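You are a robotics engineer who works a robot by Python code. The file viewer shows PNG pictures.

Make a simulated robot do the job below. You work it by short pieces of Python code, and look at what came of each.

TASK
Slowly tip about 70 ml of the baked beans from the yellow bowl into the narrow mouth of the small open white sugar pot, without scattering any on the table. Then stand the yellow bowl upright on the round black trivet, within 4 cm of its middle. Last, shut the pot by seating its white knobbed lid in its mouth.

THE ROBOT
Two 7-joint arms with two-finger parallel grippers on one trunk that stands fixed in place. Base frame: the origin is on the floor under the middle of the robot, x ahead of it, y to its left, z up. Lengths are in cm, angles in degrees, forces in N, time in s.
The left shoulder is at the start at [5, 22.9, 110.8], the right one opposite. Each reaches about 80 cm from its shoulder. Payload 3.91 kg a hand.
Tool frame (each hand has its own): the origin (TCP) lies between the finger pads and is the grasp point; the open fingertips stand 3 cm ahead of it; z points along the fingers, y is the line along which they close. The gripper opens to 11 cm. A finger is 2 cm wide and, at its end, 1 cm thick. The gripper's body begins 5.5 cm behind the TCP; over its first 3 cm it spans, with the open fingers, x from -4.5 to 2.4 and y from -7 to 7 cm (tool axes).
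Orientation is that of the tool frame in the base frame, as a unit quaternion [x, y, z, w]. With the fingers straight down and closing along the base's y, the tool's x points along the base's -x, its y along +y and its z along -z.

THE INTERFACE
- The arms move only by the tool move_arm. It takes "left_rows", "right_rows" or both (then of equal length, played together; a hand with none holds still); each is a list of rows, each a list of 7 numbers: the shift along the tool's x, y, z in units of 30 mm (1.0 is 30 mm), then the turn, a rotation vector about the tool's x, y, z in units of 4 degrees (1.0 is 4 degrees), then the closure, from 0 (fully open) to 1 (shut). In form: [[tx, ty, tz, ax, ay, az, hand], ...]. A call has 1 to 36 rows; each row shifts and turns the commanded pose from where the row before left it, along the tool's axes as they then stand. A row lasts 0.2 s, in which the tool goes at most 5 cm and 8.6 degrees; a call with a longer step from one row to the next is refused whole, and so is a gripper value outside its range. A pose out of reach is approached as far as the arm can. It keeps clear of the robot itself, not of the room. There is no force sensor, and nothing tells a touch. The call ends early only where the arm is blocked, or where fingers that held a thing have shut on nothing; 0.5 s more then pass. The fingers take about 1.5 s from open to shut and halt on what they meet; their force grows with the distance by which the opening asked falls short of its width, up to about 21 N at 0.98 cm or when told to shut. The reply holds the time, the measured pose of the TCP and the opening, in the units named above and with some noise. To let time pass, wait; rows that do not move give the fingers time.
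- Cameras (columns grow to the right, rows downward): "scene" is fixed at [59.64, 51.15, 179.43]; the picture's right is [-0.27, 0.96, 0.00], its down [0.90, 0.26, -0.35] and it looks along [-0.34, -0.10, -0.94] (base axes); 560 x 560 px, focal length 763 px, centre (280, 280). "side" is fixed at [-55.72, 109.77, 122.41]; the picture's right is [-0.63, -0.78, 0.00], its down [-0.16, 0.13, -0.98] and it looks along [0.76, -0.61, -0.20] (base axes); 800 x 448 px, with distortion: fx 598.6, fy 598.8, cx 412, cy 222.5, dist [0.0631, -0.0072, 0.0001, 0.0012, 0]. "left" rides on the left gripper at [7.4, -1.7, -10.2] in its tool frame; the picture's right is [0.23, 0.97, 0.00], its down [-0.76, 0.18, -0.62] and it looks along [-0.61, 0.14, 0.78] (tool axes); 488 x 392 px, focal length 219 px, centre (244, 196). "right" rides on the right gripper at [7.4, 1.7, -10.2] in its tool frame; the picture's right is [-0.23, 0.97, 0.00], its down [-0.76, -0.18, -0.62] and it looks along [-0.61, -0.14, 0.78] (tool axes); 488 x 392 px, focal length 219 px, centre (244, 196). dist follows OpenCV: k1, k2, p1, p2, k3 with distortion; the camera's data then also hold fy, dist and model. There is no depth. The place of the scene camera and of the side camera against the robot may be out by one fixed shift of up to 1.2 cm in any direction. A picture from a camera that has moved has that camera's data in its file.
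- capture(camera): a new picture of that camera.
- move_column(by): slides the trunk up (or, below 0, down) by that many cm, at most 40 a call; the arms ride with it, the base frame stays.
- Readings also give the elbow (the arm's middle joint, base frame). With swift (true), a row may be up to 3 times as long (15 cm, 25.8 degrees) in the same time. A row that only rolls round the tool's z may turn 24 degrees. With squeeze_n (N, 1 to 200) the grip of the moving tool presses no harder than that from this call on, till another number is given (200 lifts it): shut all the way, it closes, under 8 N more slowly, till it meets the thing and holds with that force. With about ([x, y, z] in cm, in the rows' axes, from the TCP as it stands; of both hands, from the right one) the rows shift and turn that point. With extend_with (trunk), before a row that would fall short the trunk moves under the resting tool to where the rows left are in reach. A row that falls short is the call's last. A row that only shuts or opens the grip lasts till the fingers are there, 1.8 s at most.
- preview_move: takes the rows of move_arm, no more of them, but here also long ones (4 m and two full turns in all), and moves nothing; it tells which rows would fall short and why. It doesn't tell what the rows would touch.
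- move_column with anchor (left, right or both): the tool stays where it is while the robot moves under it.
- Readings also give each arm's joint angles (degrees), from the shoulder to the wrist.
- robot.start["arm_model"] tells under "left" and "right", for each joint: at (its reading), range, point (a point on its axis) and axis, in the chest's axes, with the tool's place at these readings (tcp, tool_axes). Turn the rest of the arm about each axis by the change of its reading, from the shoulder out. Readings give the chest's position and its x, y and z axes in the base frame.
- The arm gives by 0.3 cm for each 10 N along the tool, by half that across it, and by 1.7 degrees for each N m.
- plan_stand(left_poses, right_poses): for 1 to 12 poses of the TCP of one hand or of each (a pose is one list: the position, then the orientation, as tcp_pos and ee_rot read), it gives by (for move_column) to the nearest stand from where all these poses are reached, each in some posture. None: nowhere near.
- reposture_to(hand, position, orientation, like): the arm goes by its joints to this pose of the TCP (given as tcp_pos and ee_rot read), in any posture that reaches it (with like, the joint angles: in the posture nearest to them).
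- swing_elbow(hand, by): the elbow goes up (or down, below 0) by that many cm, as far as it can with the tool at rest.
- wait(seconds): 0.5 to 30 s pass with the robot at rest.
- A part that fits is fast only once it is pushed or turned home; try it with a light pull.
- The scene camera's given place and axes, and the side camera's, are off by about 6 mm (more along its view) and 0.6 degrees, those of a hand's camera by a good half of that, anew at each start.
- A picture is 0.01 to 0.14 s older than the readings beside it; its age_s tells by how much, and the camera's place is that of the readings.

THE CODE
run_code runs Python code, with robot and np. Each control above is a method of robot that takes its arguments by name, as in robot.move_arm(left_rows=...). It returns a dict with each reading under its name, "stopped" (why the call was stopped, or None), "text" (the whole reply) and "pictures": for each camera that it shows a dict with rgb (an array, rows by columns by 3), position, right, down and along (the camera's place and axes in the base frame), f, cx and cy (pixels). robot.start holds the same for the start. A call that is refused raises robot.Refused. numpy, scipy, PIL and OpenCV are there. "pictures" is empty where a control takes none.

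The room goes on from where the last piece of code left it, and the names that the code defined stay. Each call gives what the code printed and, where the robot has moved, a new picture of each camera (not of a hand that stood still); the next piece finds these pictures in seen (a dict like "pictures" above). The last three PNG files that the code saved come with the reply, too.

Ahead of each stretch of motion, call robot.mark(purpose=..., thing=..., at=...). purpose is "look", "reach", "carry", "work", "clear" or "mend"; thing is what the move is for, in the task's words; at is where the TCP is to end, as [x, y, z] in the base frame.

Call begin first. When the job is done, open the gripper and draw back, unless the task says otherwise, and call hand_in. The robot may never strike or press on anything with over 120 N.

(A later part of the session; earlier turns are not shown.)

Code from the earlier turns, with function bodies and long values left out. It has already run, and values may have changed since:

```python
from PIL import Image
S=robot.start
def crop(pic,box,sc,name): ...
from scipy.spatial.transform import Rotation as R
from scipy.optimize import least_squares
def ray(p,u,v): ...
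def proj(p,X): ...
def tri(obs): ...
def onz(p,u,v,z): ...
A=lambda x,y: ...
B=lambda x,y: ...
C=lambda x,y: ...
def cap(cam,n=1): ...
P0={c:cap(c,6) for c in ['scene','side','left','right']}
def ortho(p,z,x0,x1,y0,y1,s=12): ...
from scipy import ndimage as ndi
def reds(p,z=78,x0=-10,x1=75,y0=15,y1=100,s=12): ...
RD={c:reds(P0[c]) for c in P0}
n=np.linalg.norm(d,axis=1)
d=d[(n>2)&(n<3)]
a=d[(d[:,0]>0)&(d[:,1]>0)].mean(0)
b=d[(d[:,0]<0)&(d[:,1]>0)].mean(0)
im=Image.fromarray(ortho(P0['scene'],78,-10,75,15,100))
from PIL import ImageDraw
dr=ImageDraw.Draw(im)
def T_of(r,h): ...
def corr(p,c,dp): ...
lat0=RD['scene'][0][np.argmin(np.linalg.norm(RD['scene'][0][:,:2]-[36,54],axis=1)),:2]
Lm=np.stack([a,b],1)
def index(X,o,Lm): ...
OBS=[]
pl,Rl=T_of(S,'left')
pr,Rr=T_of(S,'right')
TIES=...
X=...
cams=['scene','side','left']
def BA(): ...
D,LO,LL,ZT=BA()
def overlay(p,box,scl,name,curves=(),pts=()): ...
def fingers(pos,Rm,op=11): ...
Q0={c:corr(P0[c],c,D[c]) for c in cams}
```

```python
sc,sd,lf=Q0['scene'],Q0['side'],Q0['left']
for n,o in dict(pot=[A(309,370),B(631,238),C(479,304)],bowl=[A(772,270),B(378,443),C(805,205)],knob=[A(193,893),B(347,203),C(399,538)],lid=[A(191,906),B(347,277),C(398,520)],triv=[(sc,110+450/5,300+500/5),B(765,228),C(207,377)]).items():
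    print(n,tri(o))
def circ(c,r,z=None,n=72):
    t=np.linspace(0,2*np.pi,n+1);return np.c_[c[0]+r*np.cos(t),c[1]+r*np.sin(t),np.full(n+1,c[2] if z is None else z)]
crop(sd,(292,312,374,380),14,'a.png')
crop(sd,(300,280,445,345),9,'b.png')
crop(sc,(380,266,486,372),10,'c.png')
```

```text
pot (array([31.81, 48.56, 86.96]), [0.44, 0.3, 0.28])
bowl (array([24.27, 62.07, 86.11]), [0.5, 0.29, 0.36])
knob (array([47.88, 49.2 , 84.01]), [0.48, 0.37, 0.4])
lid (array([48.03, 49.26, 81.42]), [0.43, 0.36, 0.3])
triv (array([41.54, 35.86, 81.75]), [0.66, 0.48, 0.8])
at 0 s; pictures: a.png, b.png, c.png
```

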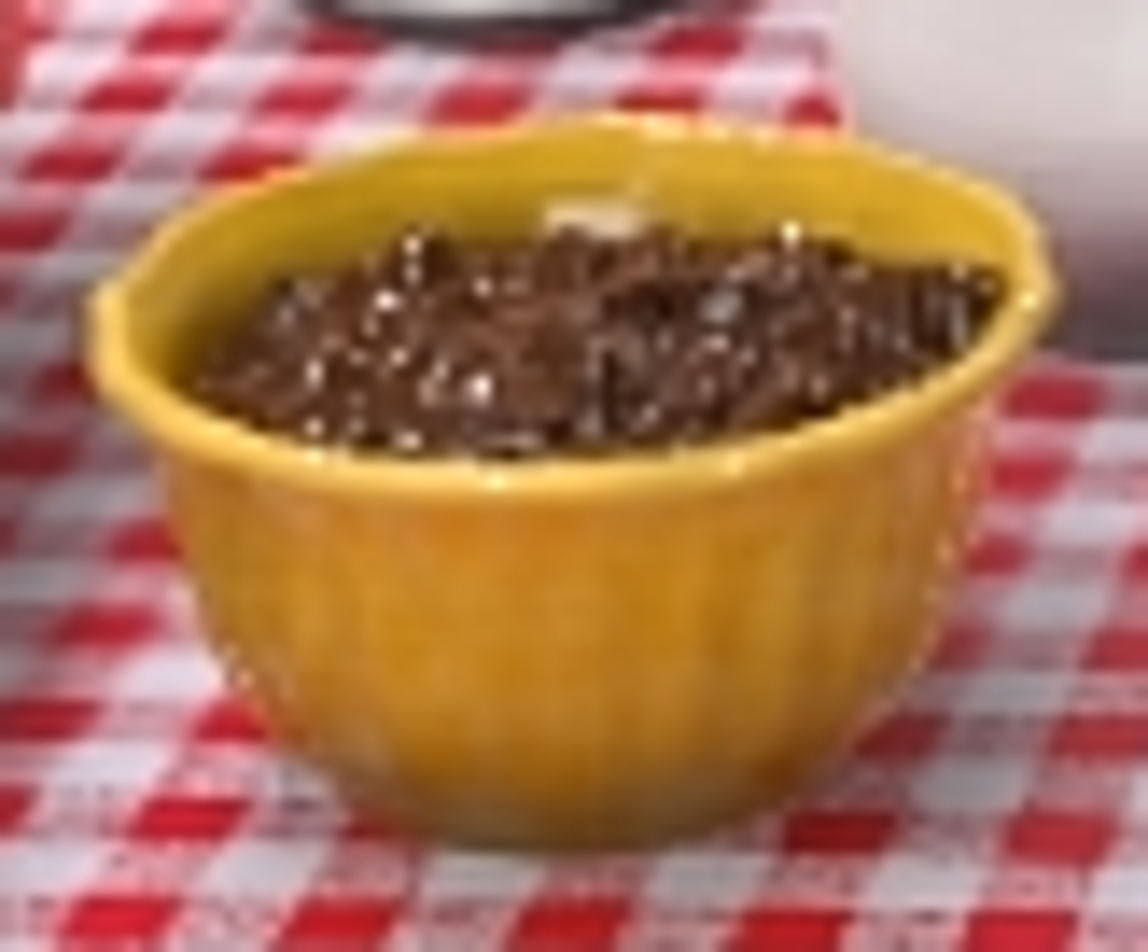

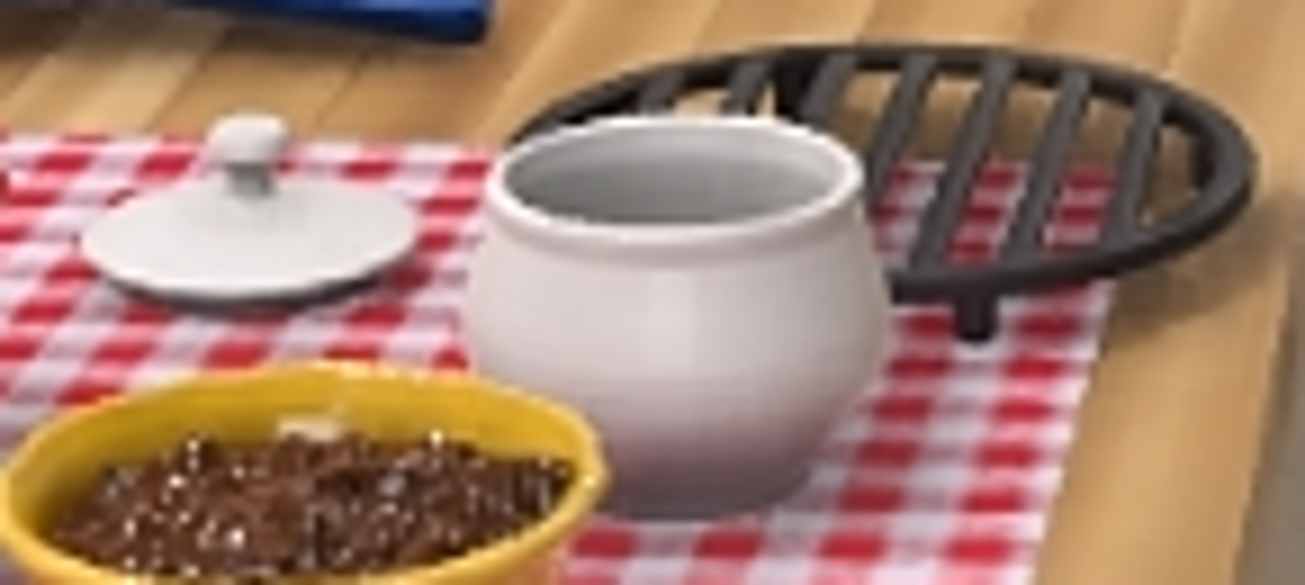

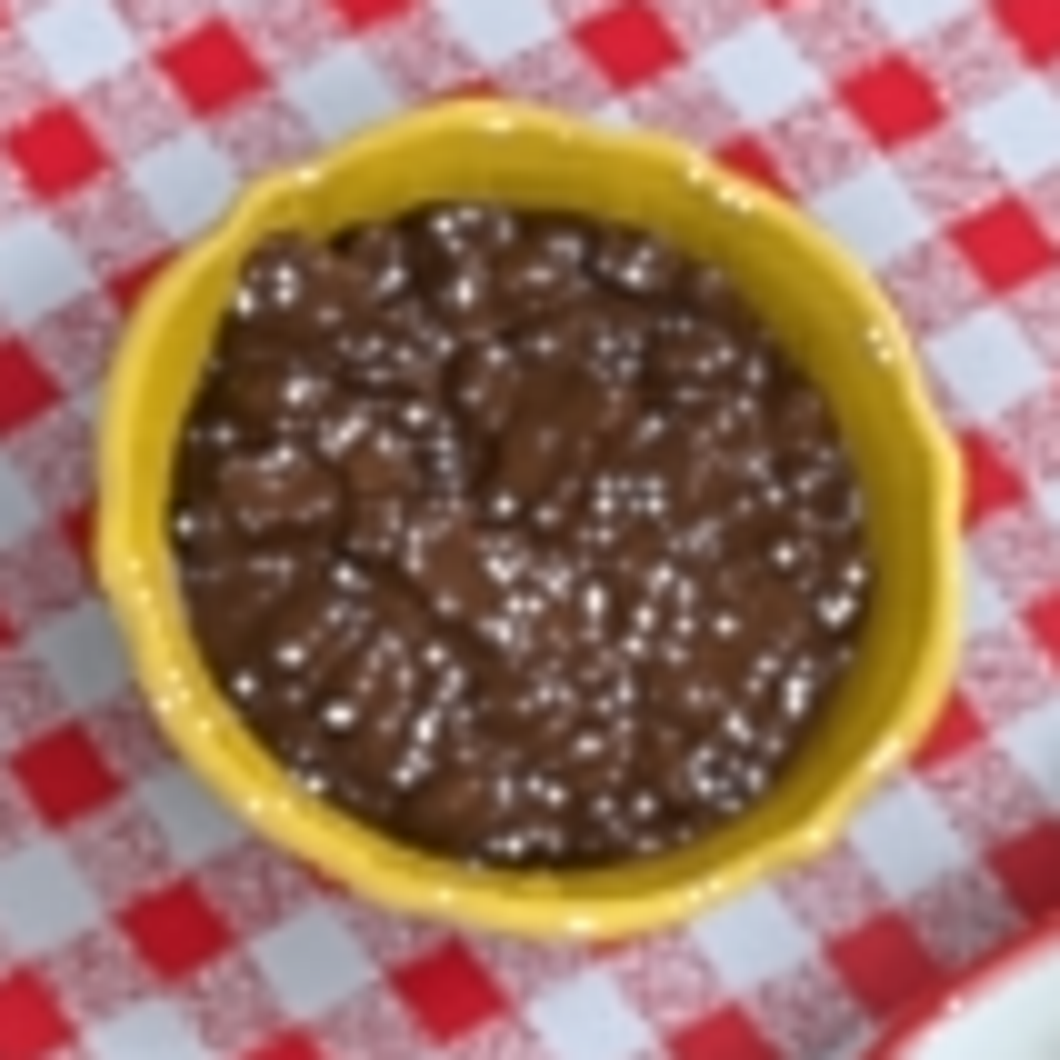

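```python
c,p,ij,uv=OBS[1];OBS[1]=(c,p,ij+[0,1],uv)
D,LO,LL,ZT=BA();print(D,LO,LL,ZT,np.linalg.norm(LL,axis=0))
Q0={c:corr(P0[c],c,D[c]) for c in cams}
sc,sd,lf=Q0['scene'],Q0['side'],Q0['left']
for c in cams: print(c,Q0[c]['position']-P0[c]['position'])
for n,o in dict(pot=[A(309,370),B(631,238),C(479,304)],bowl=[A(772,270),B(378,443),C(805,205)],knob=[A(193,893),B(347,203),C(399,538)],lid=[A(191,906),B(347,277),C(398,520)],triv=[(sc,110+450/5,300+500/5),B(765,228),C(207,377)]).items():
    print(n,tri(o))
for c,n in zip(['scene','side'],'ab'):
    Image.fromarray(ortho(Q0[c],ZT,0,70,10,90)).save(n+'.png')
overlay(Q0['left'],(80,110,400,260),4,'c.png',fingers(pl,Rl))
```

```text
scene 115 0.3260541811470342
side 174 0.16156144833669248
left 162 0.1885337085819006
side [ 0.18 -0.09]
side [0.22 0.13]
side [-0.34  0.23]
side [-0.25 -0.1 ]
scene [-0.01  0.01]
scene [-0.04 -0.29]
sd [0.11 0.12 0.22]
{'scene': array([-0.41, -0.91,  0.98,  0.16,  0.51,  0.16]), 'side': array([ 0.74, -0.54,  0.13,  0.34, -0.47,  0.03]), 'left': array([-0.  , -0.12, -0.39, -0.39,  0.11, -0.03])} [34.81 53.91] [[ 1.68 -1.81]
 [ 1.89  1.8 ]] 80.35860478238895 [2.53 2.55]
scene [-1.04 -0.72 -0.6 ]
side [-0.28 -0.72  0.51]
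left [-0.33 -0.08  0.23]
pot (array([31.8 , 48.52, 86.7 ]), [0.12, 0.09, 0.16])
bowl (array([24.23, 62.08, 85.77]), [0.19, 0.12, 0.24])
knob (array([47.87, 49.2 , 83.79]), [0.11, 0.17, 0.24])
lid (array([48.01, 49.27, 81.18]), [0.05, 0.07, 0.11])
triv (array([41.52, 35.81, 81.53]), [0.36, 0.4, 0.64])
at 0 s; pictures: a.png, b.png, c.png
```

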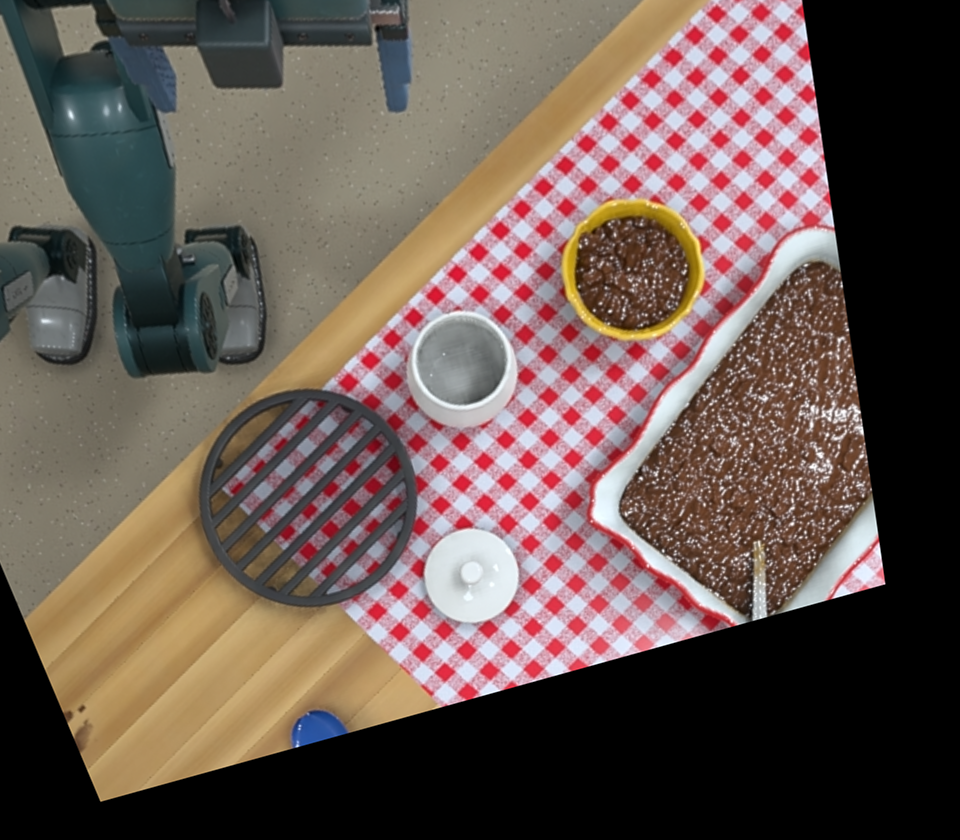

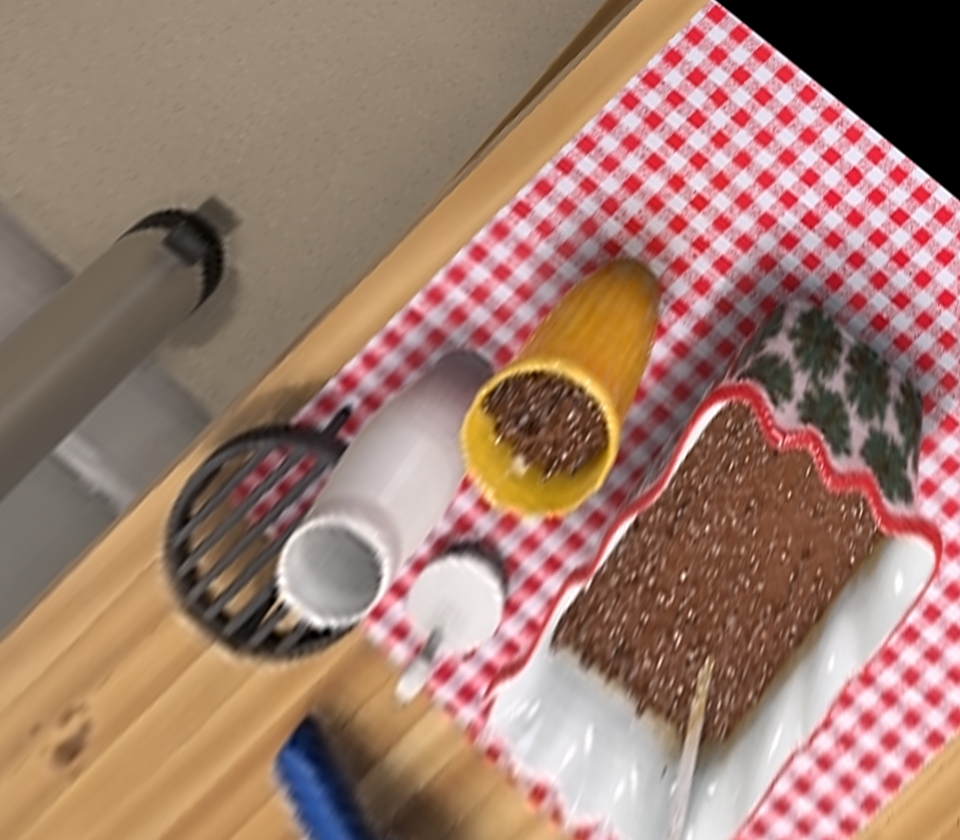

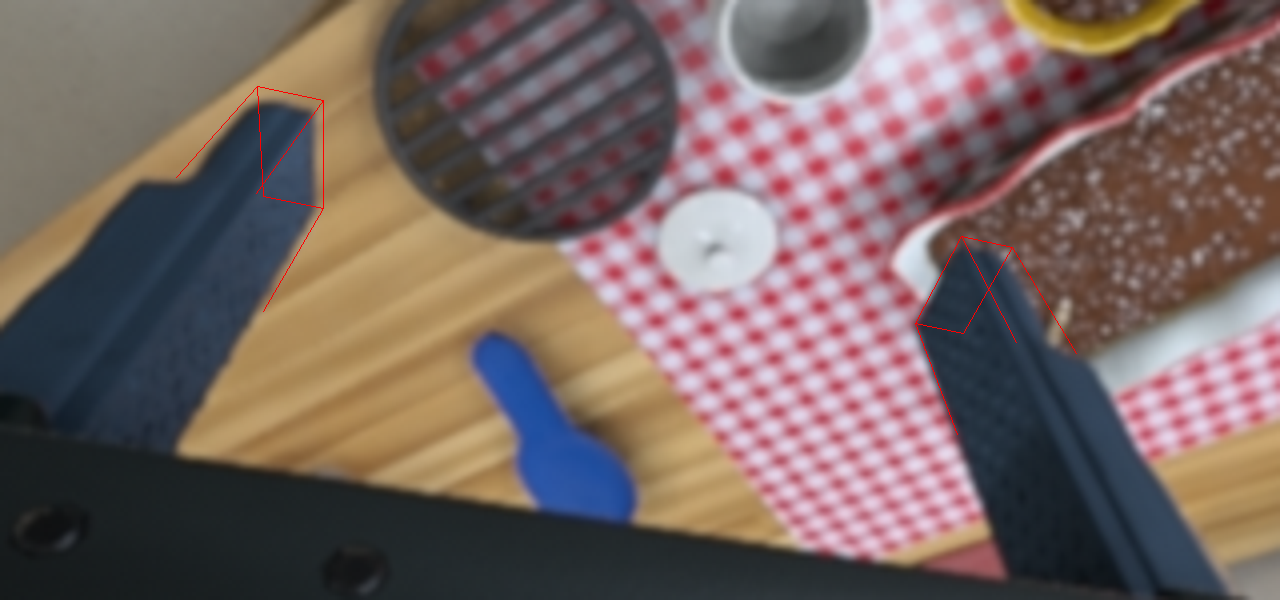

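```python
def fitcirc(obs,x0):
    def res(x):
        r=[]
        for p,u,v in obs:
            uv=proj(p,circ(x[:3],x[3],n=720));r.append(np.min(np.linalg.norm(uv-[u,v],axis=1))*np.sign(np.linalg.norm(onz(p,u,v,x[2])[:2]-x[:2])-x[3]))
        return r
    s=least_squares(res,x0,diff_step=1e-3);return s.x,np.std(s.fun)
E=lambda x,y:(sc,380+x/10,266+y/10);F=lambda x,y:(sd,292+x/14,312+y/14);G=lambda x,y:(sd,300+x/9,280+y/9);H=lambda x,y:(sc,110+x/5,300+y/5)
bw=fitcirc([E(*q) for q in [(480,98),(690,145),(870,280),(960,480),(945,680),(830,845),(600,937),(380,903),(200,775),(100,560),(125,350),(260,180)]]+[F(*q) for q in [(88,330),(230,190),(420,135),(600,113),(850,138),(1058,285),(950,415),(750,485),(500,497),(250,465)]],[24.2,62,85.8,5.5]);print('bowl',bw)
po=fitcirc([A(*q) for q in [(310,253),(400,290),(433,375),(400,452),(315,490),(220,455),(185,365),(220,287)]]+[G(*q) for q in [(484,182),(560,128),(680,113),(800,128),(866,178),(800,225),(670,243),(550,228)]],[31.8,48.5,86.7,4]);print('pot out',po)
pi_=fitcirc([A(*q) for q in [(420,375),(390,441),(315,474),(231,444),(199,365),(230,297)]]+[G(*q) for q in [(503,182),(846,175),(790,208),(670,223),(560,212)]],[31.8,48.5,86.7,3.5]);print('pot in',pi_)
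ld=fitcirc([H(*q) for q in [(890,723),(1000,770),(1046,885),(1000,995),(890,1043),(778,995),(734,880),(780,768)]]+[G(*q) for q in [(78,240),(150,192),(340,185),(418,228),(350,280),(240,296),(130,280)]],[48,49,81.2,4]);print('lid',ld)
tv=fitcirc([H(*q) for q in [(450,172),(685,268),(782,500),(685,730),(450,827),(215,735),(118,500),(215,272)]]+[G(*q) for q in [(880,48),(1100,70),(1238,150),(1130,245),(900,280),(650,75)]],[41.5,35.8,82,8.5]);print('trivet mid-ring',tv)
prof=[(0,2.7),(0.5,3.15),(1,3.55),(2,4.15),(3,4.55),(4,4.85),(4.7,5.0),(5.3,5.55)]
overlay(sd,(292,312,374,380),14,'a.png',[(circ(bw[0],r,ZT+h),'blue') for h,r in prof])
profp=[(0,2.7),(1,3.45),(2,4.1),(3,4.45),(4,4.45),(5,4.2),(6.3,3.95)]
overlay(sd,(300,280,445,345),9,'b.png',[(circ(po[0],r,ZT+h),'blue') for h,r in profp]+[(circ(ld[0],r,z),'blue') for r,z in [(3.2,ZT),(ld[0][3],ld[0][2]),(.9,83.5),(.5,82.4)]])
```

```text
bowl (array([24.44, 62.01, 85.88,  5.61]), np.float64(0.44136865401254743))
pot out (array([31.91, 48.57, 86.78,  3.89]), np.float64(0.3351507254741063))
pot in (array([31.89, 48.58, 86.92,  3.44]), np.float64(0.39486650664023176))
lid (array([48.03, 49.28, 81.27,  3.89]), np.float64(0.2308469868738083))
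trivet mid-ring (array([41.73, 35.89, 81.99,  8.48]), np.float64(0.4858107258491979))
at 0 s; pictures: a.png, b.png
```

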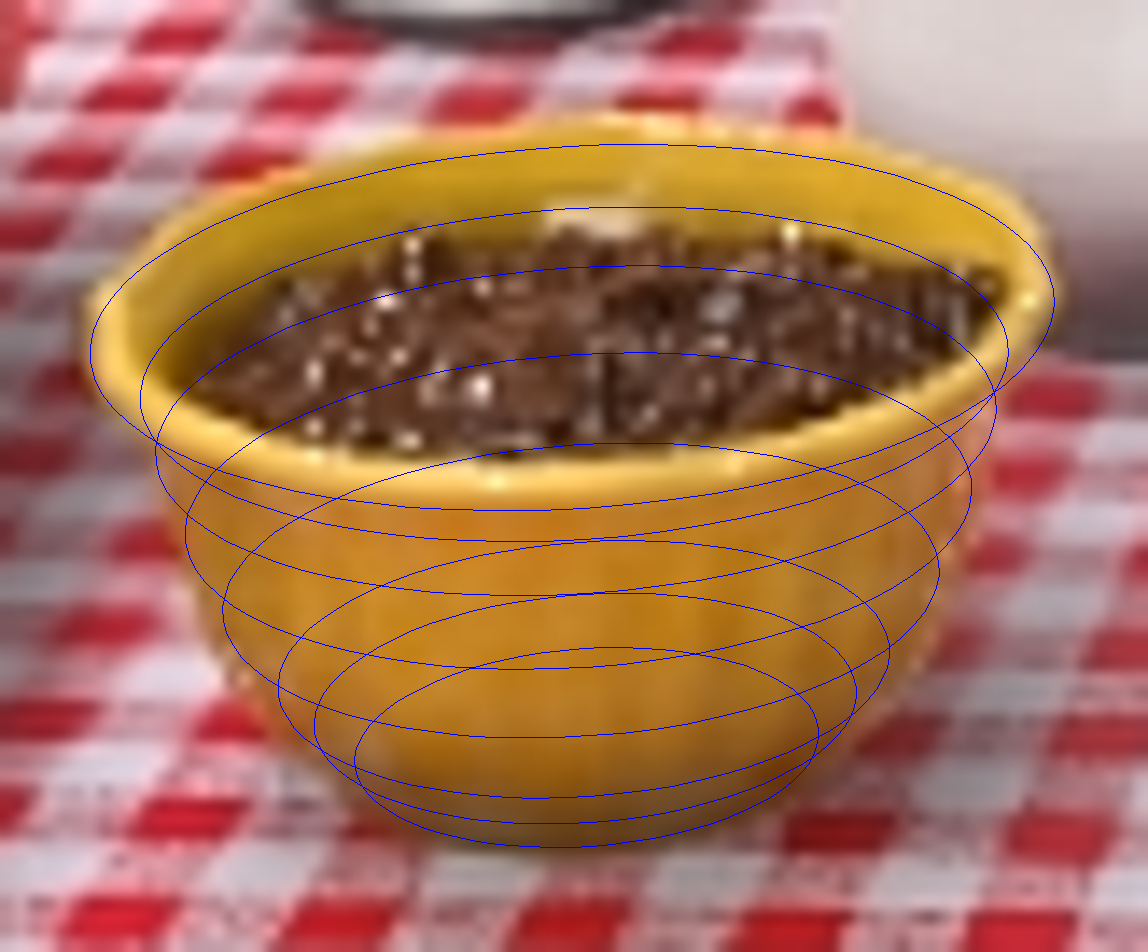

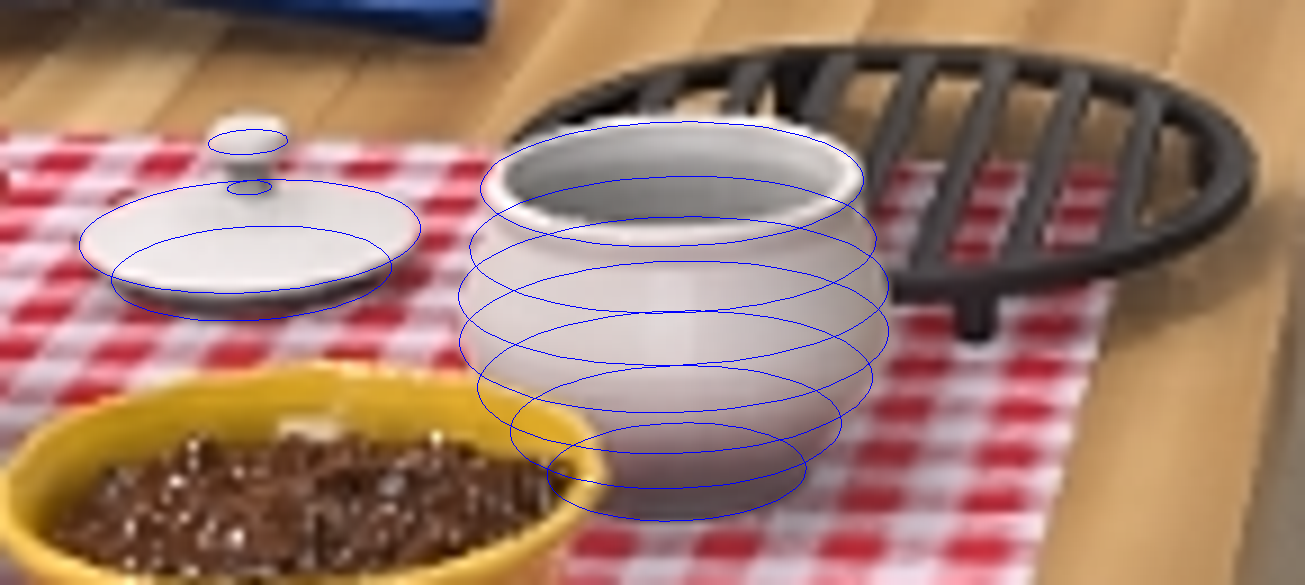

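```python
from scipy.spatial.transform import Slerp
BOWL=bw[0].copy();POT=pi_[0].copy();LID=ld[0].copy();TRV=tv[0].copy()
def Rtool(az,pitch):
    a,t=np.radians([az,pitch]);f=np.array([np.cos(a),np.sin(a),0]);up=np.array([0,0,1.])
    z=f*np.cos(t)-up*np.sin(t);x=f*np.sin(t)+up*np.cos(t);return np.stack([x,np.cross(z,x),z],1)
def rows_from(p,Rm,poses,grips):
    rows=[]
    if np.isscalar(grips): grips=[grips]*len(poses)
    for (q,Q),g in zip(poses,grips):
        rows.append([*map(float,Rm.T@(q-p)/3),*map(float,np.degrees(R.from_matrix(Rm.T@Q).as_rotvec())/4),float(g)]);p,Rm=q,Q
    return rows
def seg(p,Rm,q,Q,n,ease=True):
    s=np.linspace(0,1,n+1)[1:]
    if ease: s=s*s*(3-2*s)
    sl=Slerp([0,1],R.from_matrix([Rm,Q]));return [(p+(q-p)*t,sl(t).as_matrix()) for t in s]
AM=S['arm_model']['left']
def fk(q,chest=np.array([0,0,110.8])):
    Rm=np.eye(3);t=np.zeros(3);pts=[]
    for i in range(7):
        p=np.array(AM['point'][i]);ax=np.array(AM['axis'][i]);pts.append(Rm@p+t+chest)
        Ri=R.from_rotvec(ax/np.linalg.norm(ax)*np.radians(q[i]-AM['at'][i])).as_matrix()
        t=t+Rm@(p-Ri@p);Rm=Rm@Ri
    return Rm@AM['tcp']+t+chest,Rm@np.array(AM['tool_axes']).T,np.array(pts)
lo,hi=np.array(AM['range']).T
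def ik(p,Q,q0,chest=np.array([0,0,110.8]),w=0.01):
    def res(q):
        a,Bm,_=fk(q,chest);return np.r_[a-p,np.degrees(R.from_matrix(Q.T@Bm).as_rotvec())*.5,(q-q0)*w]
    s=least_squares(res,np.clip(q0,lo+1e-3,hi-1e-3),bounds=(lo,hi));return s.x,np.linalg.norm(s.fun[:6])
for az in (30,45,60):
    Rg=Rtool(az,20);g=np.r_[BOWL[:2],ZT+2.9]-Rg[:,2]*1.3
    f=np.array([np.cos(np.radians(az)),np.sin(np.radians(az)),0])
    pre=g-f*8+[0,0,2]
    poses=seg(pl,Rl,pre,Rg,10,False)+[(g,Rg),(g+[0,0,10],Rg),(np.r_[POT[:2],93]-f*7,Rtool(az,55)),(np.r_[POT[:2],94]-f*5,Rtool(az,100)),(np.r_[TRV[:2],92],Rtool(30,20)),(np.r_[TRV[:2],85.3],Rtool(30,20))]
    print(az,g,robot.preview_move(left_rows=rows_from(pl,Rl,poses,0))['text'])
    q=np.array(S['left_joint angles'])
    for p_,Q_ in poses:
        q,e=ik(p_,Q_,q);print(q.round(0),round(e,2),fk(q)[2][3].round(0),fk(q)[2][5].round(0))
```

```text
30 [23.38 61.4  83.7 ] left hand would fall short: row 5, 6, 7, 8, 9, 10, 11, 12, 13, 14 (row 5: joint 4 at its end (1 is at the shoulder); short by 3.5 cm and 14.0 degrees; another posture of the arm reaches the last pose; with extend_with the robot looks for a place from which the rows are in reach)
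[  27.  121.    5.  116.  123. -110.   10.] 0.01 [ -0.  49. 126.] [ 26.  39. 135.]
[  34.  118.   -3.  125.  112. -111.   -1.] 0.01 [ -1.  50. 124.] [ 25.  37. 131.]
[  43.  120.  -17.  134.  101. -106.  -13.] 0.02 [ -4.  50. 123.] [ 23.  37. 127.]
[ 49. 125. -32. 143.  88. -96. -24.] 0.02 [ -7.  49. 123.] [ 20.  36. 122.]
[ 50. 130. -45. 144.  74. -84. -37.] 2.95 [ -8.  48. 124.] [ 20.  39. 118.]
[ 50. 134. -63. 144.  53. -66. -46.] 5.15 [-10.  46. 125.] [ 17.  42. 113.]
[ 58. 138. -91. 144.  17. -50. -47.] 4.97 [-13.  45. 122.] [ 12.  44. 106.]
[  69.  142. -114.  144.  -17.  -45.  -48.] 1.72 [-17.  43. 118.] [  7.  43. 101.]
[  77.  146. -126.  137.  -41.  -34.  -48.] 0.02 [-19.  42. 115.] [ 4. 45. 97.]
[  79.  143. -133.  125.  -78.  -29.  -27.] 0.05 [-19.  43. 114.] [ 1. 48. 92.]
[  83.  128. -132.  115.  -63.  -31.  -34.] 0.01 [-13.  48. 112.] [ 8. 52. 90.]
[  67.  137. -108.  125.  -50.  -23.  -37.] 0.02 [-15.  46. 119.] [  8.  52. 100.]
[  3. 147. -54. 144.   6. -19. -41.] 2.05 [  5.  41. 136.] [ 18.  42. 109.]
[-12. 147. -35. 116. -28.  48.  10.] 0.04 [ 12.  41. 135.] [ 30.  48. 113.]
[-51. 147.   3. 139.  12. -87. -21.] 0.08 [ 26.  40. 126.] [26. 27. 99.]
[-66. 147.   7. 132.   8. -92. -17.] 0.56 [ 30.  40. 120.] [26. 27. 92.]
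45 [23.57 61.15 83.7 ] left hand would fall short: row 5, 6, 7, 8, 9, 10, 11, 12, 13, 14 (row 5: joint 4 at its end (1 is at the shoulder); short by 1.8 cm and 7.0 degrees; another posture of the arm reaches the last pose; with extend_with the robot looks for a place from which the rows are in reach)
[  25.  121.    6.  115.  124. -110.   11.] 0.01 [ -0.  49. 126.] [ 26.  39. 135.]
[  30.  118.   -1.  123.  114. -111.    2.] 0.01 [ -0.  50. 124.] [ 26.  37. 131.]
[  36.  118.  -11.  131.  104. -109.   -8.] 0.01 [ -2.  50. 123.] [ 25.  36. 127.]
[  40.  121.  -23.  140.   92. -102.  -17.] 0.01 [ -4.  50. 124.] [ 23.  36. 122.]
[ 40. 124. -35. 144.  78. -93. -26.] 1.54 [ -4.  49. 125.] [ 22.  36. 118.]
[ 36. 126. -46. 144.  61. -83. -33.] 4.1 [ -4.  49. 125.] [ 22.  38. 113.]
[ 31. 126. -63. 144.  34. -72. -31.] 5.36 [ -3.  49. 126.] [ 19.  40. 107.]
[ 25. 123. -83. 144.  -4. -72. -21.] 4.03 [ -1.  50. 125.] [ 13.  41. 100.]
[ 19. 120. -94. 144. -27. -79. -19.] 0.33 [  1.  51. 124.] [ 8. 40. 97.]
[  14.  113. -100.  135.  -43.  -82.  -20.] 0.01 [  2.  52. 121.] [ 5. 43. 92.]
[ 17. 109. -91. 121. -36. -69. -22.] 0.01 [  2.  53. 119.] [11. 49. 90.]
[ 18. 129. -85. 132. -32. -58. -21.] 0.01 [ -0.  48. 128.] [ 11.  49. 100.]
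[ -5. 147. -38. 144.  39. -30. -47.] 2.91 [  9.  41. 136.] [ 22.  38. 109.]
[  18.  116.  -33.  117.  116.  -74. -126.] 0.05 [  3.  51. 123.] [ 31.  47. 113.]
[ 18.  72. -44. 140. -10. -89. -88.] 0.06 [ 10.  52. 101.] [26. 27. 99.]
[ 13.  67. -50. 131. -21. -84. -82.] 0.01 [ 9. 51. 98.] [26. 27. 92.]
60 [23.83 60.95 83.7 ] left hand would fall short: row 6, 7, 8, 9, 10, 11, 12, 13, 14, 16 (row 6: joint 4 at its end (1 is at the shoulder); short by 2.9 cm and 10.0 degrees; another posture of the arm reaches the last pose; with extend_with the robot looks for a place from which the rows are in reach)
[  24.  122.    6.  114.  125. -110.   12.] 0.0 [  0.  49. 127.] [ 27.  39. 135.]
[  26.  119.    1.  121.  116. -111.    4.] 0.01 [  0.  50. 125.] [ 27.  38. 131.]
[  28.  117.   -6.  128.  106. -110.   -4.] 0.01 [  0.  51. 124.] [ 26.  36. 127.]
[  31.  118.  -15.  136.   95. -106.  -11.] 0.01 [ -1.  50. 124.] [ 25.  35. 122.]
[  30.  120.  -25.  143.   82. -100.  -17.] 0.01 [ -1.  50. 125.] [ 24.  35. 117.]
[ 24. 120. -33. 144.  67. -95. -22.] 1.85 [  1.  50. 125.] [ 24.  36. 113.]
[ 15. 119. -41. 144.  48. -91. -23.] 3.33 [  3.  51. 125.] [ 23.  37. 107.]
[  5. 116. -50. 144.  24. -90. -20.] 3.32 [  5.  51. 123.] [ 19.  37. 101.]
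[ -6. 113. -59. 144.   1. -93. -17.] 1.28 [  7.  52. 121.] [14. 37. 96.]
[-14. 108. -64. 139. -16. -96. -20.] 0.01 [  8.  53. 118.] [11. 39. 92.]
[-12. 108. -60. 124. -13. -80. -21.] 0.01 [  8.  53. 118.] [15. 45. 90.]
[ -4. 130. -64. 135.  -7. -71. -17.] 0.01 [  7.  48. 129.] [ 15.  45. 100.]
[-10. 140. -22. 144.  60. -50. -45.] 1.7 [ 11.  43. 134.] [ 25.  34. 109.]
[  16.  115.  -31.  116.  117.  -72. -111.] 0.04 [  3.  51. 123.] [ 31.  47. 113.]
[ 19.  72. -45. 140. -10. -89. -87.] 0.06 [ 10.  52. 101.] [26. 27. 99.]
[ 14.  68. -51. 131. -21. -85. -82.] 0.01 [ 9. 51. 98.] [26. 27. 92.]
at 0 s; pictures: scene, side
```

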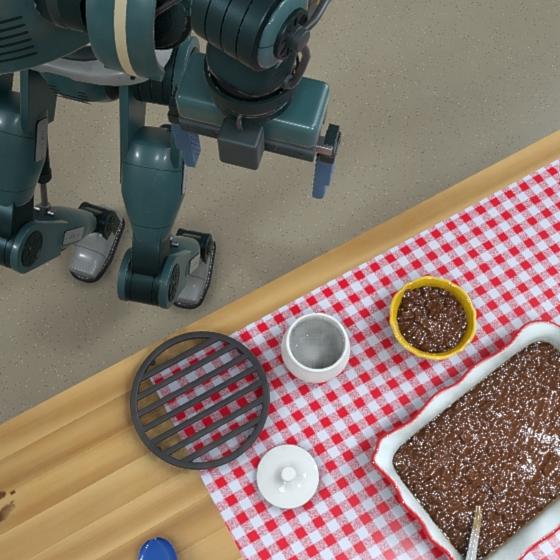

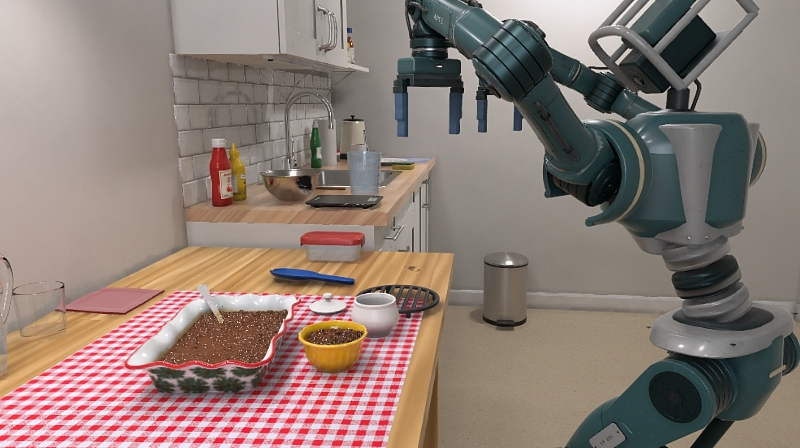

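```python
def fdir(az): return np.array([np.cos(np.radians(az)),np.sin(np.radians(az)),0])
def wseg(p,Rm,q,Q,n,bulge=np.zeros(3),ease=True):
    w0,w1=p-19*Rm[:,2],q-19*Q[:,2];s=np.linspace(0,1,n+1)[1:]
    if ease: s=s*s*(3-2*s)
    sl=Slerp([0,1],R.from_matrix([Rm,Q]));out=[]
    for t in s:
        M=sl(t).as_matrix();out.append((w0+(w1-w0)*t+4*t*(1-t)*np.array(bulge)+19*M[:,2],M))
    return out
for dz in (12,17):
  ch=np.array([0,0,110.8+dz])
  for az in (40,):
    Rg=Rtool(az,20);g=np.r_[BOWL[:2],ZT+2.9]-Rg[:,2]*1.3;f=fdir(az)
    pre=g-f*9+[0,0,3.3]
    poses=[(pl,Rl)]+wseg(pl,Rl,pre,Rg,8,[3,3,0],False)+[(g,Rg),(g+[0,0,8],Rg),(np.r_[POT[:2],91]-f*8,Rtool(az,20)),(np.r_[POT[:2],92]-f*7,Rtool(az,55)),(np.r_[POT[:2],93]-f*6,Rtool(az,80)),(np.r_[POT[:2],94]-f*5,Rtool(az,100)),(np.r_[POT[:2],92]-f*7,Rtool(az,55)),(np.r_[POT[:2],91]-f*8,Rtool(az,20)),(np.r_[TRV[:2],90],Rtool(15,20)),(np.r_[TRV[:2],85.3],Rtool(15,20)),(np.r_[TRV[:2],88.3]-9*fdir(15),Rtool(15,20))]
    q=np.array(S['left_joint angles']);print(dz,az)
    for p_,Q_ in poses:
        q,e=ik(p_,Q_,q,ch);print(p_.round(0),q.round(0),round(e,2),fk(q,ch)[2][3].round(0),fk(q,ch)[2][5].round(0))
```

```text
12 40
[ 27.  40. 120.] [ 33. 120. -15. 125. 123. -93.  23.] 0.02 [ -2.  50. 136.] [ 27.  40. 139.]
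[ 24.  45. 115.] [ 38. 125. -32. 130. 108. -87.   4.] 0.02 [ -4.  49. 137.] [ 25.  42. 133.]
[ 22.  50. 110.] [ 37. 128. -47. 134.  90. -77. -10.] 0.01 [ -5.  48. 138.] [ 23.  43. 128.]
[ 21.  54. 106.] [ 34. 129. -59. 136.  67. -67. -15.] 0.01 [ -4.  48. 138.] [ 20.  44. 122.]
[ 20.  57. 102.] [ 31. 126. -72. 137.  40. -61. -14.] 0.02 [ -3.  49. 138.] [ 18.  45. 116.]
[20. 59. 99.] [ 28. 121. -83. 135.  11. -61. -10.] 0.02 [ -1.  51. 135.] [ 15.  45. 111.]
[19. 59. 95.] [ 23. 113. -93. 130. -14. -68.  -7.] 0.01 [  1.  52. 132.] [ 11.  45. 105.]
[18. 58. 91.] [  17.  103. -100.  124.  -34.  -78.   -9.] 0.01 [  3.  54. 128.] [ 7. 45. 99.]
[17. 55. 87.] [  11.   92. -105.  115.  -48.  -88.  -15.] 0.01 [  5.  54. 122.] [ 3. 44. 94.]
[24. 61. 84.] [ 18.  88. -99.  99. -44. -72. -15.] 0.01 [  6.  54. 120.] [10. 50. 90.]
[24. 61. 92.] [ 19. 103. -96. 114. -44. -68. -18.] 0.01 [  3.  54. 127.] [10. 50. 98.]
[26. 43. 91.] [ 20.  84. -95. 133. -37. -97. -44.] 0.02 [  7.  54. 118.] [12. 32. 97.]
[27. 44. 92.] [ 28. 103. -79. 140.  13. -59. -64.] 0.04 [  3.  54. 128.] [ 18.  37. 108.]
[27. 45. 93.] [  35.  105.  -69.  129.   67.  -54. -104.] 0.04 [  2.  53. 128.] [ 25.  43. 112.]
[28. 45. 94.] [  40.   98.  -64.  113.   95.  -71. -126.] 0.02 [  4.  54. 125.] [ 31.  47. 113.]
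[27. 44. 92.] [ 39. 103. -88. 140.  14. -60. -67.] 0.07 [  2.  54. 127.] [ 18.  37. 108.]
[26. 43. 91.] [  25.   84. -100.  134.  -37.  -97.  -44.] 0.03 [  7.  54. 118.] [12. 32. 98.]
[42. 36. 90.] [ 40.  73. -94. 120. -34. -69. -60.] 0.01 [ 12.  52. 114.] [24. 31. 96.]
[42. 36. 85.] [ 37.  67. -96. 112. -39. -69. -55.] 0.01 [ 13.  51. 112.] [24. 31. 92.]
[33. 34. 88.] [  30.   73. -100.  127.  -46.  -81.  -56.] 0.01 [ 10.  52. 113.] [16. 29. 95.]
17 40
[ 27.  40. 120.] [ 32. 121. -24. 130. 118. -82.  23.] 0.03 [ -2.  50. 142.] [ 27.  40. 139.]
[ 24.  45. 115.] [ 32. 125. -39. 133. 102. -76.   7.] 0.01 [ -3.  49. 143.] [ 25.  42. 133.]
[ 22.  50. 110.] [ 28. 126. -50. 135.  82. -67.  -2.] 0.01 [ -2.  49. 144.] [ 23.  43. 128.]
[ 21.  54. 106.] [ 23. 124. -61. 135.  57. -61.  -4.] 0.01 [ -0.  50. 143.] [ 20.  44. 122.]
[ 20.  57. 102.] [ 19. 119. -71. 133.  30. -60.  -2.] 0.02 [  1.  51. 141.] [ 18.  45. 116.]
[20. 59. 99.] [ 14. 112. -79. 129.   5. -64.   0.] 0.01 [  3.  52. 137.] [ 15.  45. 111.]
[19. 59. 95.] [  8. 103. -84. 123. -16. -72.  -1.] 0.01 [  4.  54. 133.] [ 11.  45. 105.]
[18. 58. 91.] [  3.  94. -89. 115. -33. -80.  -6.] 0.01 [  5.  54. 128.] [ 7. 45. 99.]
[17. 55. 87.] [ -0.  83. -93. 105. -47. -88. -14.] 0.01 [  5.  53. 122.] [ 3. 44. 94.]
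[24. 61. 84.] [  7.  79. -89.  89. -45. -71. -13.] 0.01 [  6.  53. 120.] [10. 50. 90.]
[24. 61. 92.] [  7.  93. -88. 105. -44. -71. -16.] 0.01 [  5.  54. 128.] [10. 50. 98.]
[26. 43. 91.] [ 10.  76. -87. 124. -39. -95. -42.] 0.02 [  7.  53. 119.] [12. 32. 97.]
[27. 44. 92.] [ 18.  95. -76. 133.   5. -60. -58.] 0.03 [  5.  54. 129.] [ 18.  37. 108.]
[27. 45. 93.] [ 24.  99. -66. 124.  59. -49. -98.] 0.05 [  4.  54. 131.] [ 25.  43. 112.]
[28. 45. 94.] [  29.   94.  -61.  109.   91.  -64. -125.] 0.02 [  6.  54. 128.] [ 31.  47. 113.]
[27. 44. 92.] [ 22.  95. -79. 133.   5. -60. -59.] 0.07 [  5.  54. 129.] [ 18.  37. 108.]
[26. 43. 91.] [ 10.  76. -87. 124. -39. -96. -42.] 0.02 [  7.  53. 119.] [12. 32. 98.]
[42. 36. 90.] [ 27.  67. -84. 111. -40. -66. -58.] 0.01 [ 12.  51. 115.] [24. 31. 96.]
[42. 36. 85.] [ 25.  61. -86. 101. -45. -65. -53.] 0.01 [ 12.  49. 113.] [24. 31. 92.]
[33. 34. 88.] [ 18.  67. -90. 117. -51. -78. -54.] 0.01 [  9.  51. 115.] [16. 29. 95.]
at 0 s; pictures: none, as the robot has not moved
```

```python
AZ=38;PG=20
Rg=Rtool(AZ,PG);g=np.r_[BOWL[:2],ZT+2.9]-Rg[:,2]*1.3;f=fdir(AZ)
pre=g-Rg[:,2]*10
robot.mark(purpose='reach',thing='yellow bowl',at=[float(v) for v in g])
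r=robot.move_column(by=14,anchor='left');print(r['text'])
cur=T_of(r,'left')
path=wseg(*cur,pre,Rg,27,[3,3,0])
rows=rows_from(*cur,path,0);print(np.abs(np.linalg.norm(np.array(rows)[:,3:6],axis=1)).max()*4,np.linalg.norm(np.array(rows)[:,:3],axis=1).max()*3)
more=[(g,Rg),(g+[0,0,8],Rg),(np.r_[POT[:2],91]-f*8,Rtool(AZ,20)),(np.r_[POT[:2],92]-f*7,Rtool(AZ,55)),(np.r_[POT[:2],94]-f*5,Rtool(AZ,105)),(np.r_[POT[:2],92]-f*7,Rtool(AZ,55)),(np.r_[POT[:2],91]-f*8,Rtool(AZ,20)),(np.r_[TRV[:2],90],Rtool(15,20)),(np.r_[TRV[:2],85.3],Rtool(15,20))]
print(robot.preview_move(left_rows=rows_from(*cur,path+more,0))['text'])
```

```text
t: 2.6
left_tcp_pos: [26.63, 39.98, 119.77]
left_ee_rot: [0.0, 1.0, -0.001, 0.002]
left_opening: 11.0
left_joint angles: [38.2, 113.9, -19.4, 126.7, 117.6, -94.9, 26.2]
left_elbow: [-1.04, 51.47, 135.46]
right_tcp_pos: [44.21, 3.2, 132.54]
right_ee_rot: [0.0, 1.0, 0.0, 0.001]
right_opening: 11.0
right_joint angles: [115.4, 0.9, -74.3, 62.8, -73.0, 114.7, -110.8]
right_elbow: [32.7, -21.44, 138.46]
trunk travel left (down, up): [-46.8, 3.5]
chest position: [-0.01, 0.01, 124.74]
chest axes: [[1.0, 0.0, 0.0], [0.0, 1.0, 0.0], [0.0, 0.0, 1.0]]
8.283664971101373 2.560268884942497
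every row is in reach
at 3 s; pictures: scene, right, side
```

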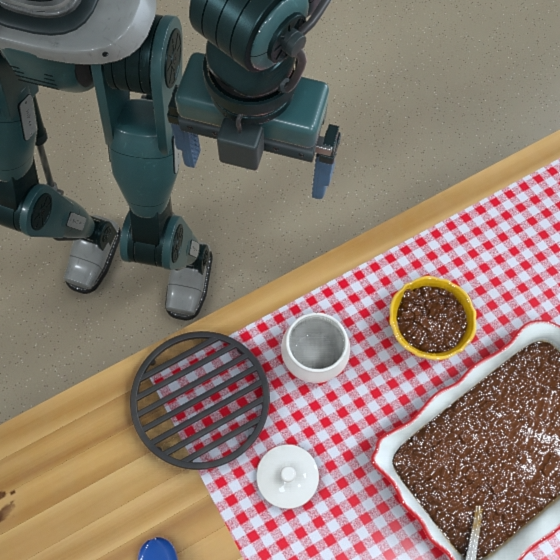

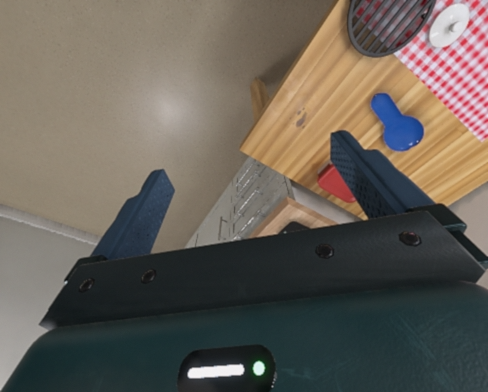

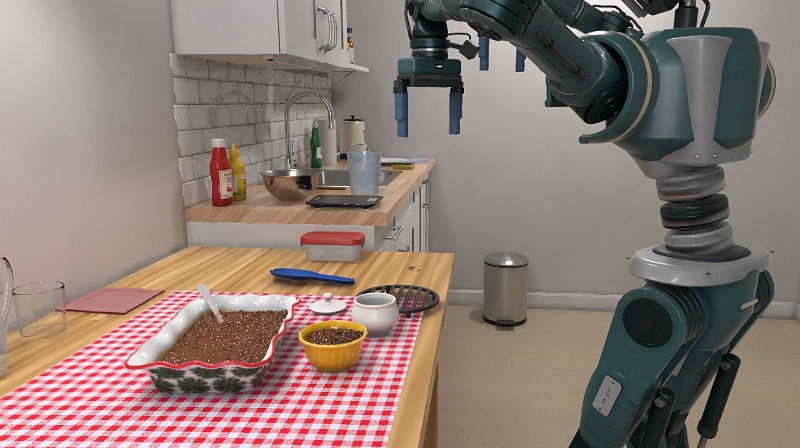

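```python
tips=np.array([[x,y,3] for x in(-1,1) for y in(-6.5,-5.5,5.5,6.5)])
cl=min(np.hypot(np.maximum(np.linalg.norm((p+tips@M.T)[:,:2]-BOWL[:2],axis=1)-5.7,0),np.maximum((p+tips@M.T)[:,2]-86,0)).min() for p,M in path);print('clear',cl)
assert cl>2
CMD=[cur[0].copy(),cur[1].copy()]
def go(poses,grip,**k):
    global last
    rows=rows_from(CMD[0],CMD[1],poses,grip)
    r=robot.move_arm(left_rows=rows,**k);last=r
    CMD[0],CMD[1]=np.array(poses[-1][0],float),poses[-1][1]
    p,M=T_of(r,'left')
    print('t',r['t'],'stopped',r['stopped'],'pos',p,'err',p-CMD[0],'rot err',np.degrees(R.from_matrix(M@CMD[1].T).as_rotvec()),'open',r['left_opening'],'q',r['left_joint angles'],'elbow',r['left_elbow'],'chest',r['chest position'])
    return r
r=go(path,0)
```

```text
clear 2.452734308913634
t 8.3 stopped None pos [15.81 55.5  87.07] err [-0.26  0.03 -0.05] rot err [ 0.05  0.08 -0.05] open 11.0 q [13.6, 88.7, -109.7, 110.8, -50.2, -88.7, -13.5] elbow [4.96, 53.74, 121.75] chest [-0.01, 0.01, 124.73]
at 8 s; pictures: scene, left, side
```

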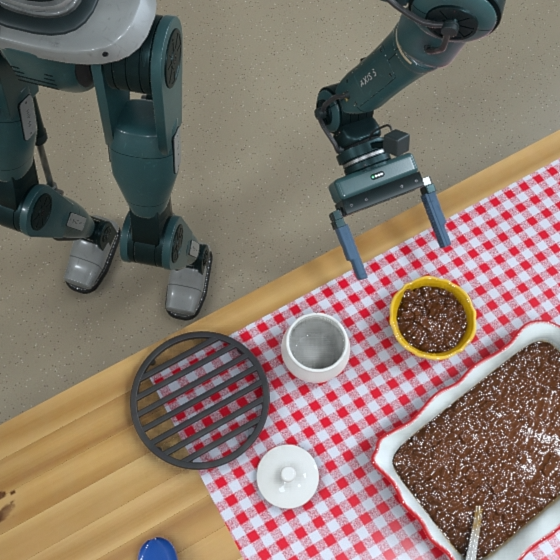

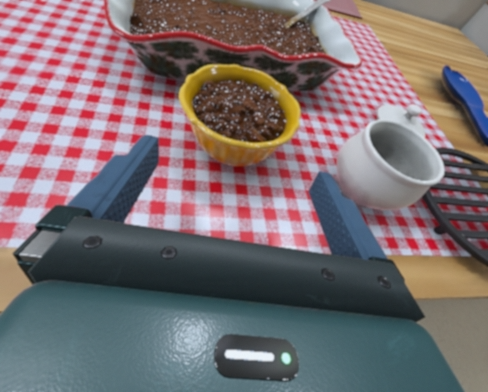

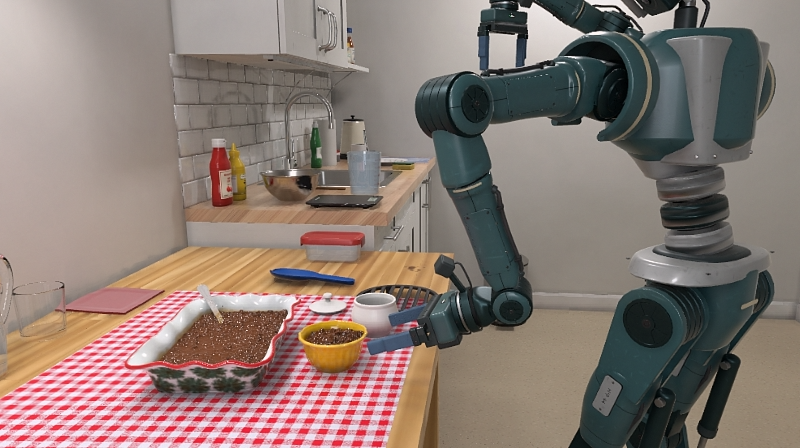

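```python
P1={c:cap(c,5) for c in cams};p1,R1=T_of(last,'left')
def addobs(p):
    q=corr(p,'left',D['left']);X,uv=reds(q,ZT);ij,e=index(X,LO,LL)
    m=(e<0.3)&(np.linalg.norm(X-q['position'],axis=1)<2.5*(q['position'][2]-ZT))
    print(m.sum(),len(m),(X[m,:2]-(ij[m]@LL.T+LO)).mean(0));OBS.append(('left',p,ij[m],uv[m]))
addobs(P1['left'])
D,LO,LL,ZT=BA();print(D,LO,LL,ZT)
Q1={c:corr(P1[c],c,D[c]) for c in cams}
cs=[(circ(BOWL,BOWL[3]),'blue'),(circ(POT,POT[3]),'blue'),(circ(TRV,TRV[3]),'lime')]+fingers(p1,R1)
overlay(Q1['left'],(120,40,460,240),4,'a.png',cs)
overlay(Q1['scene'],(280,200,490,390),6,'b.png',cs)
overlay(Q1['side'],(290,270,480,385),7,'c.png',cs)
```

```text
40 135 [-0.61 -0.09]
scene 115 0.32665417965441335
side 174 0.16164937509883637
left 162 0.18828462766306928
left 40 0.3355055534794664
side [ 0.66 -0.43]
side [ 0.18 -0.14]
side [-0.45  0.06]
side [-0.59 -0.24]
scene [-0.83  0.27]
scene [-0.05 -0.2 ]
sd [0.08 0.06 0.14]
{'scene': array([-0.58, -0.92,  0.54,  0.12,  0.71,  0.02]), 'side': array([ 0.8 , -0.29, -1.02,  0.35, -0.53,  0.01]), 'left': array([ 0.21, -0.18, -0.57, -0.37,  0.13, -0.08])} [34.74 54.2 ] [[ 1.69 -1.83]
 [ 1.91  1.82]] 79.98322651879018
at 8 s; pictures: a.png, b.png, c.png
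```

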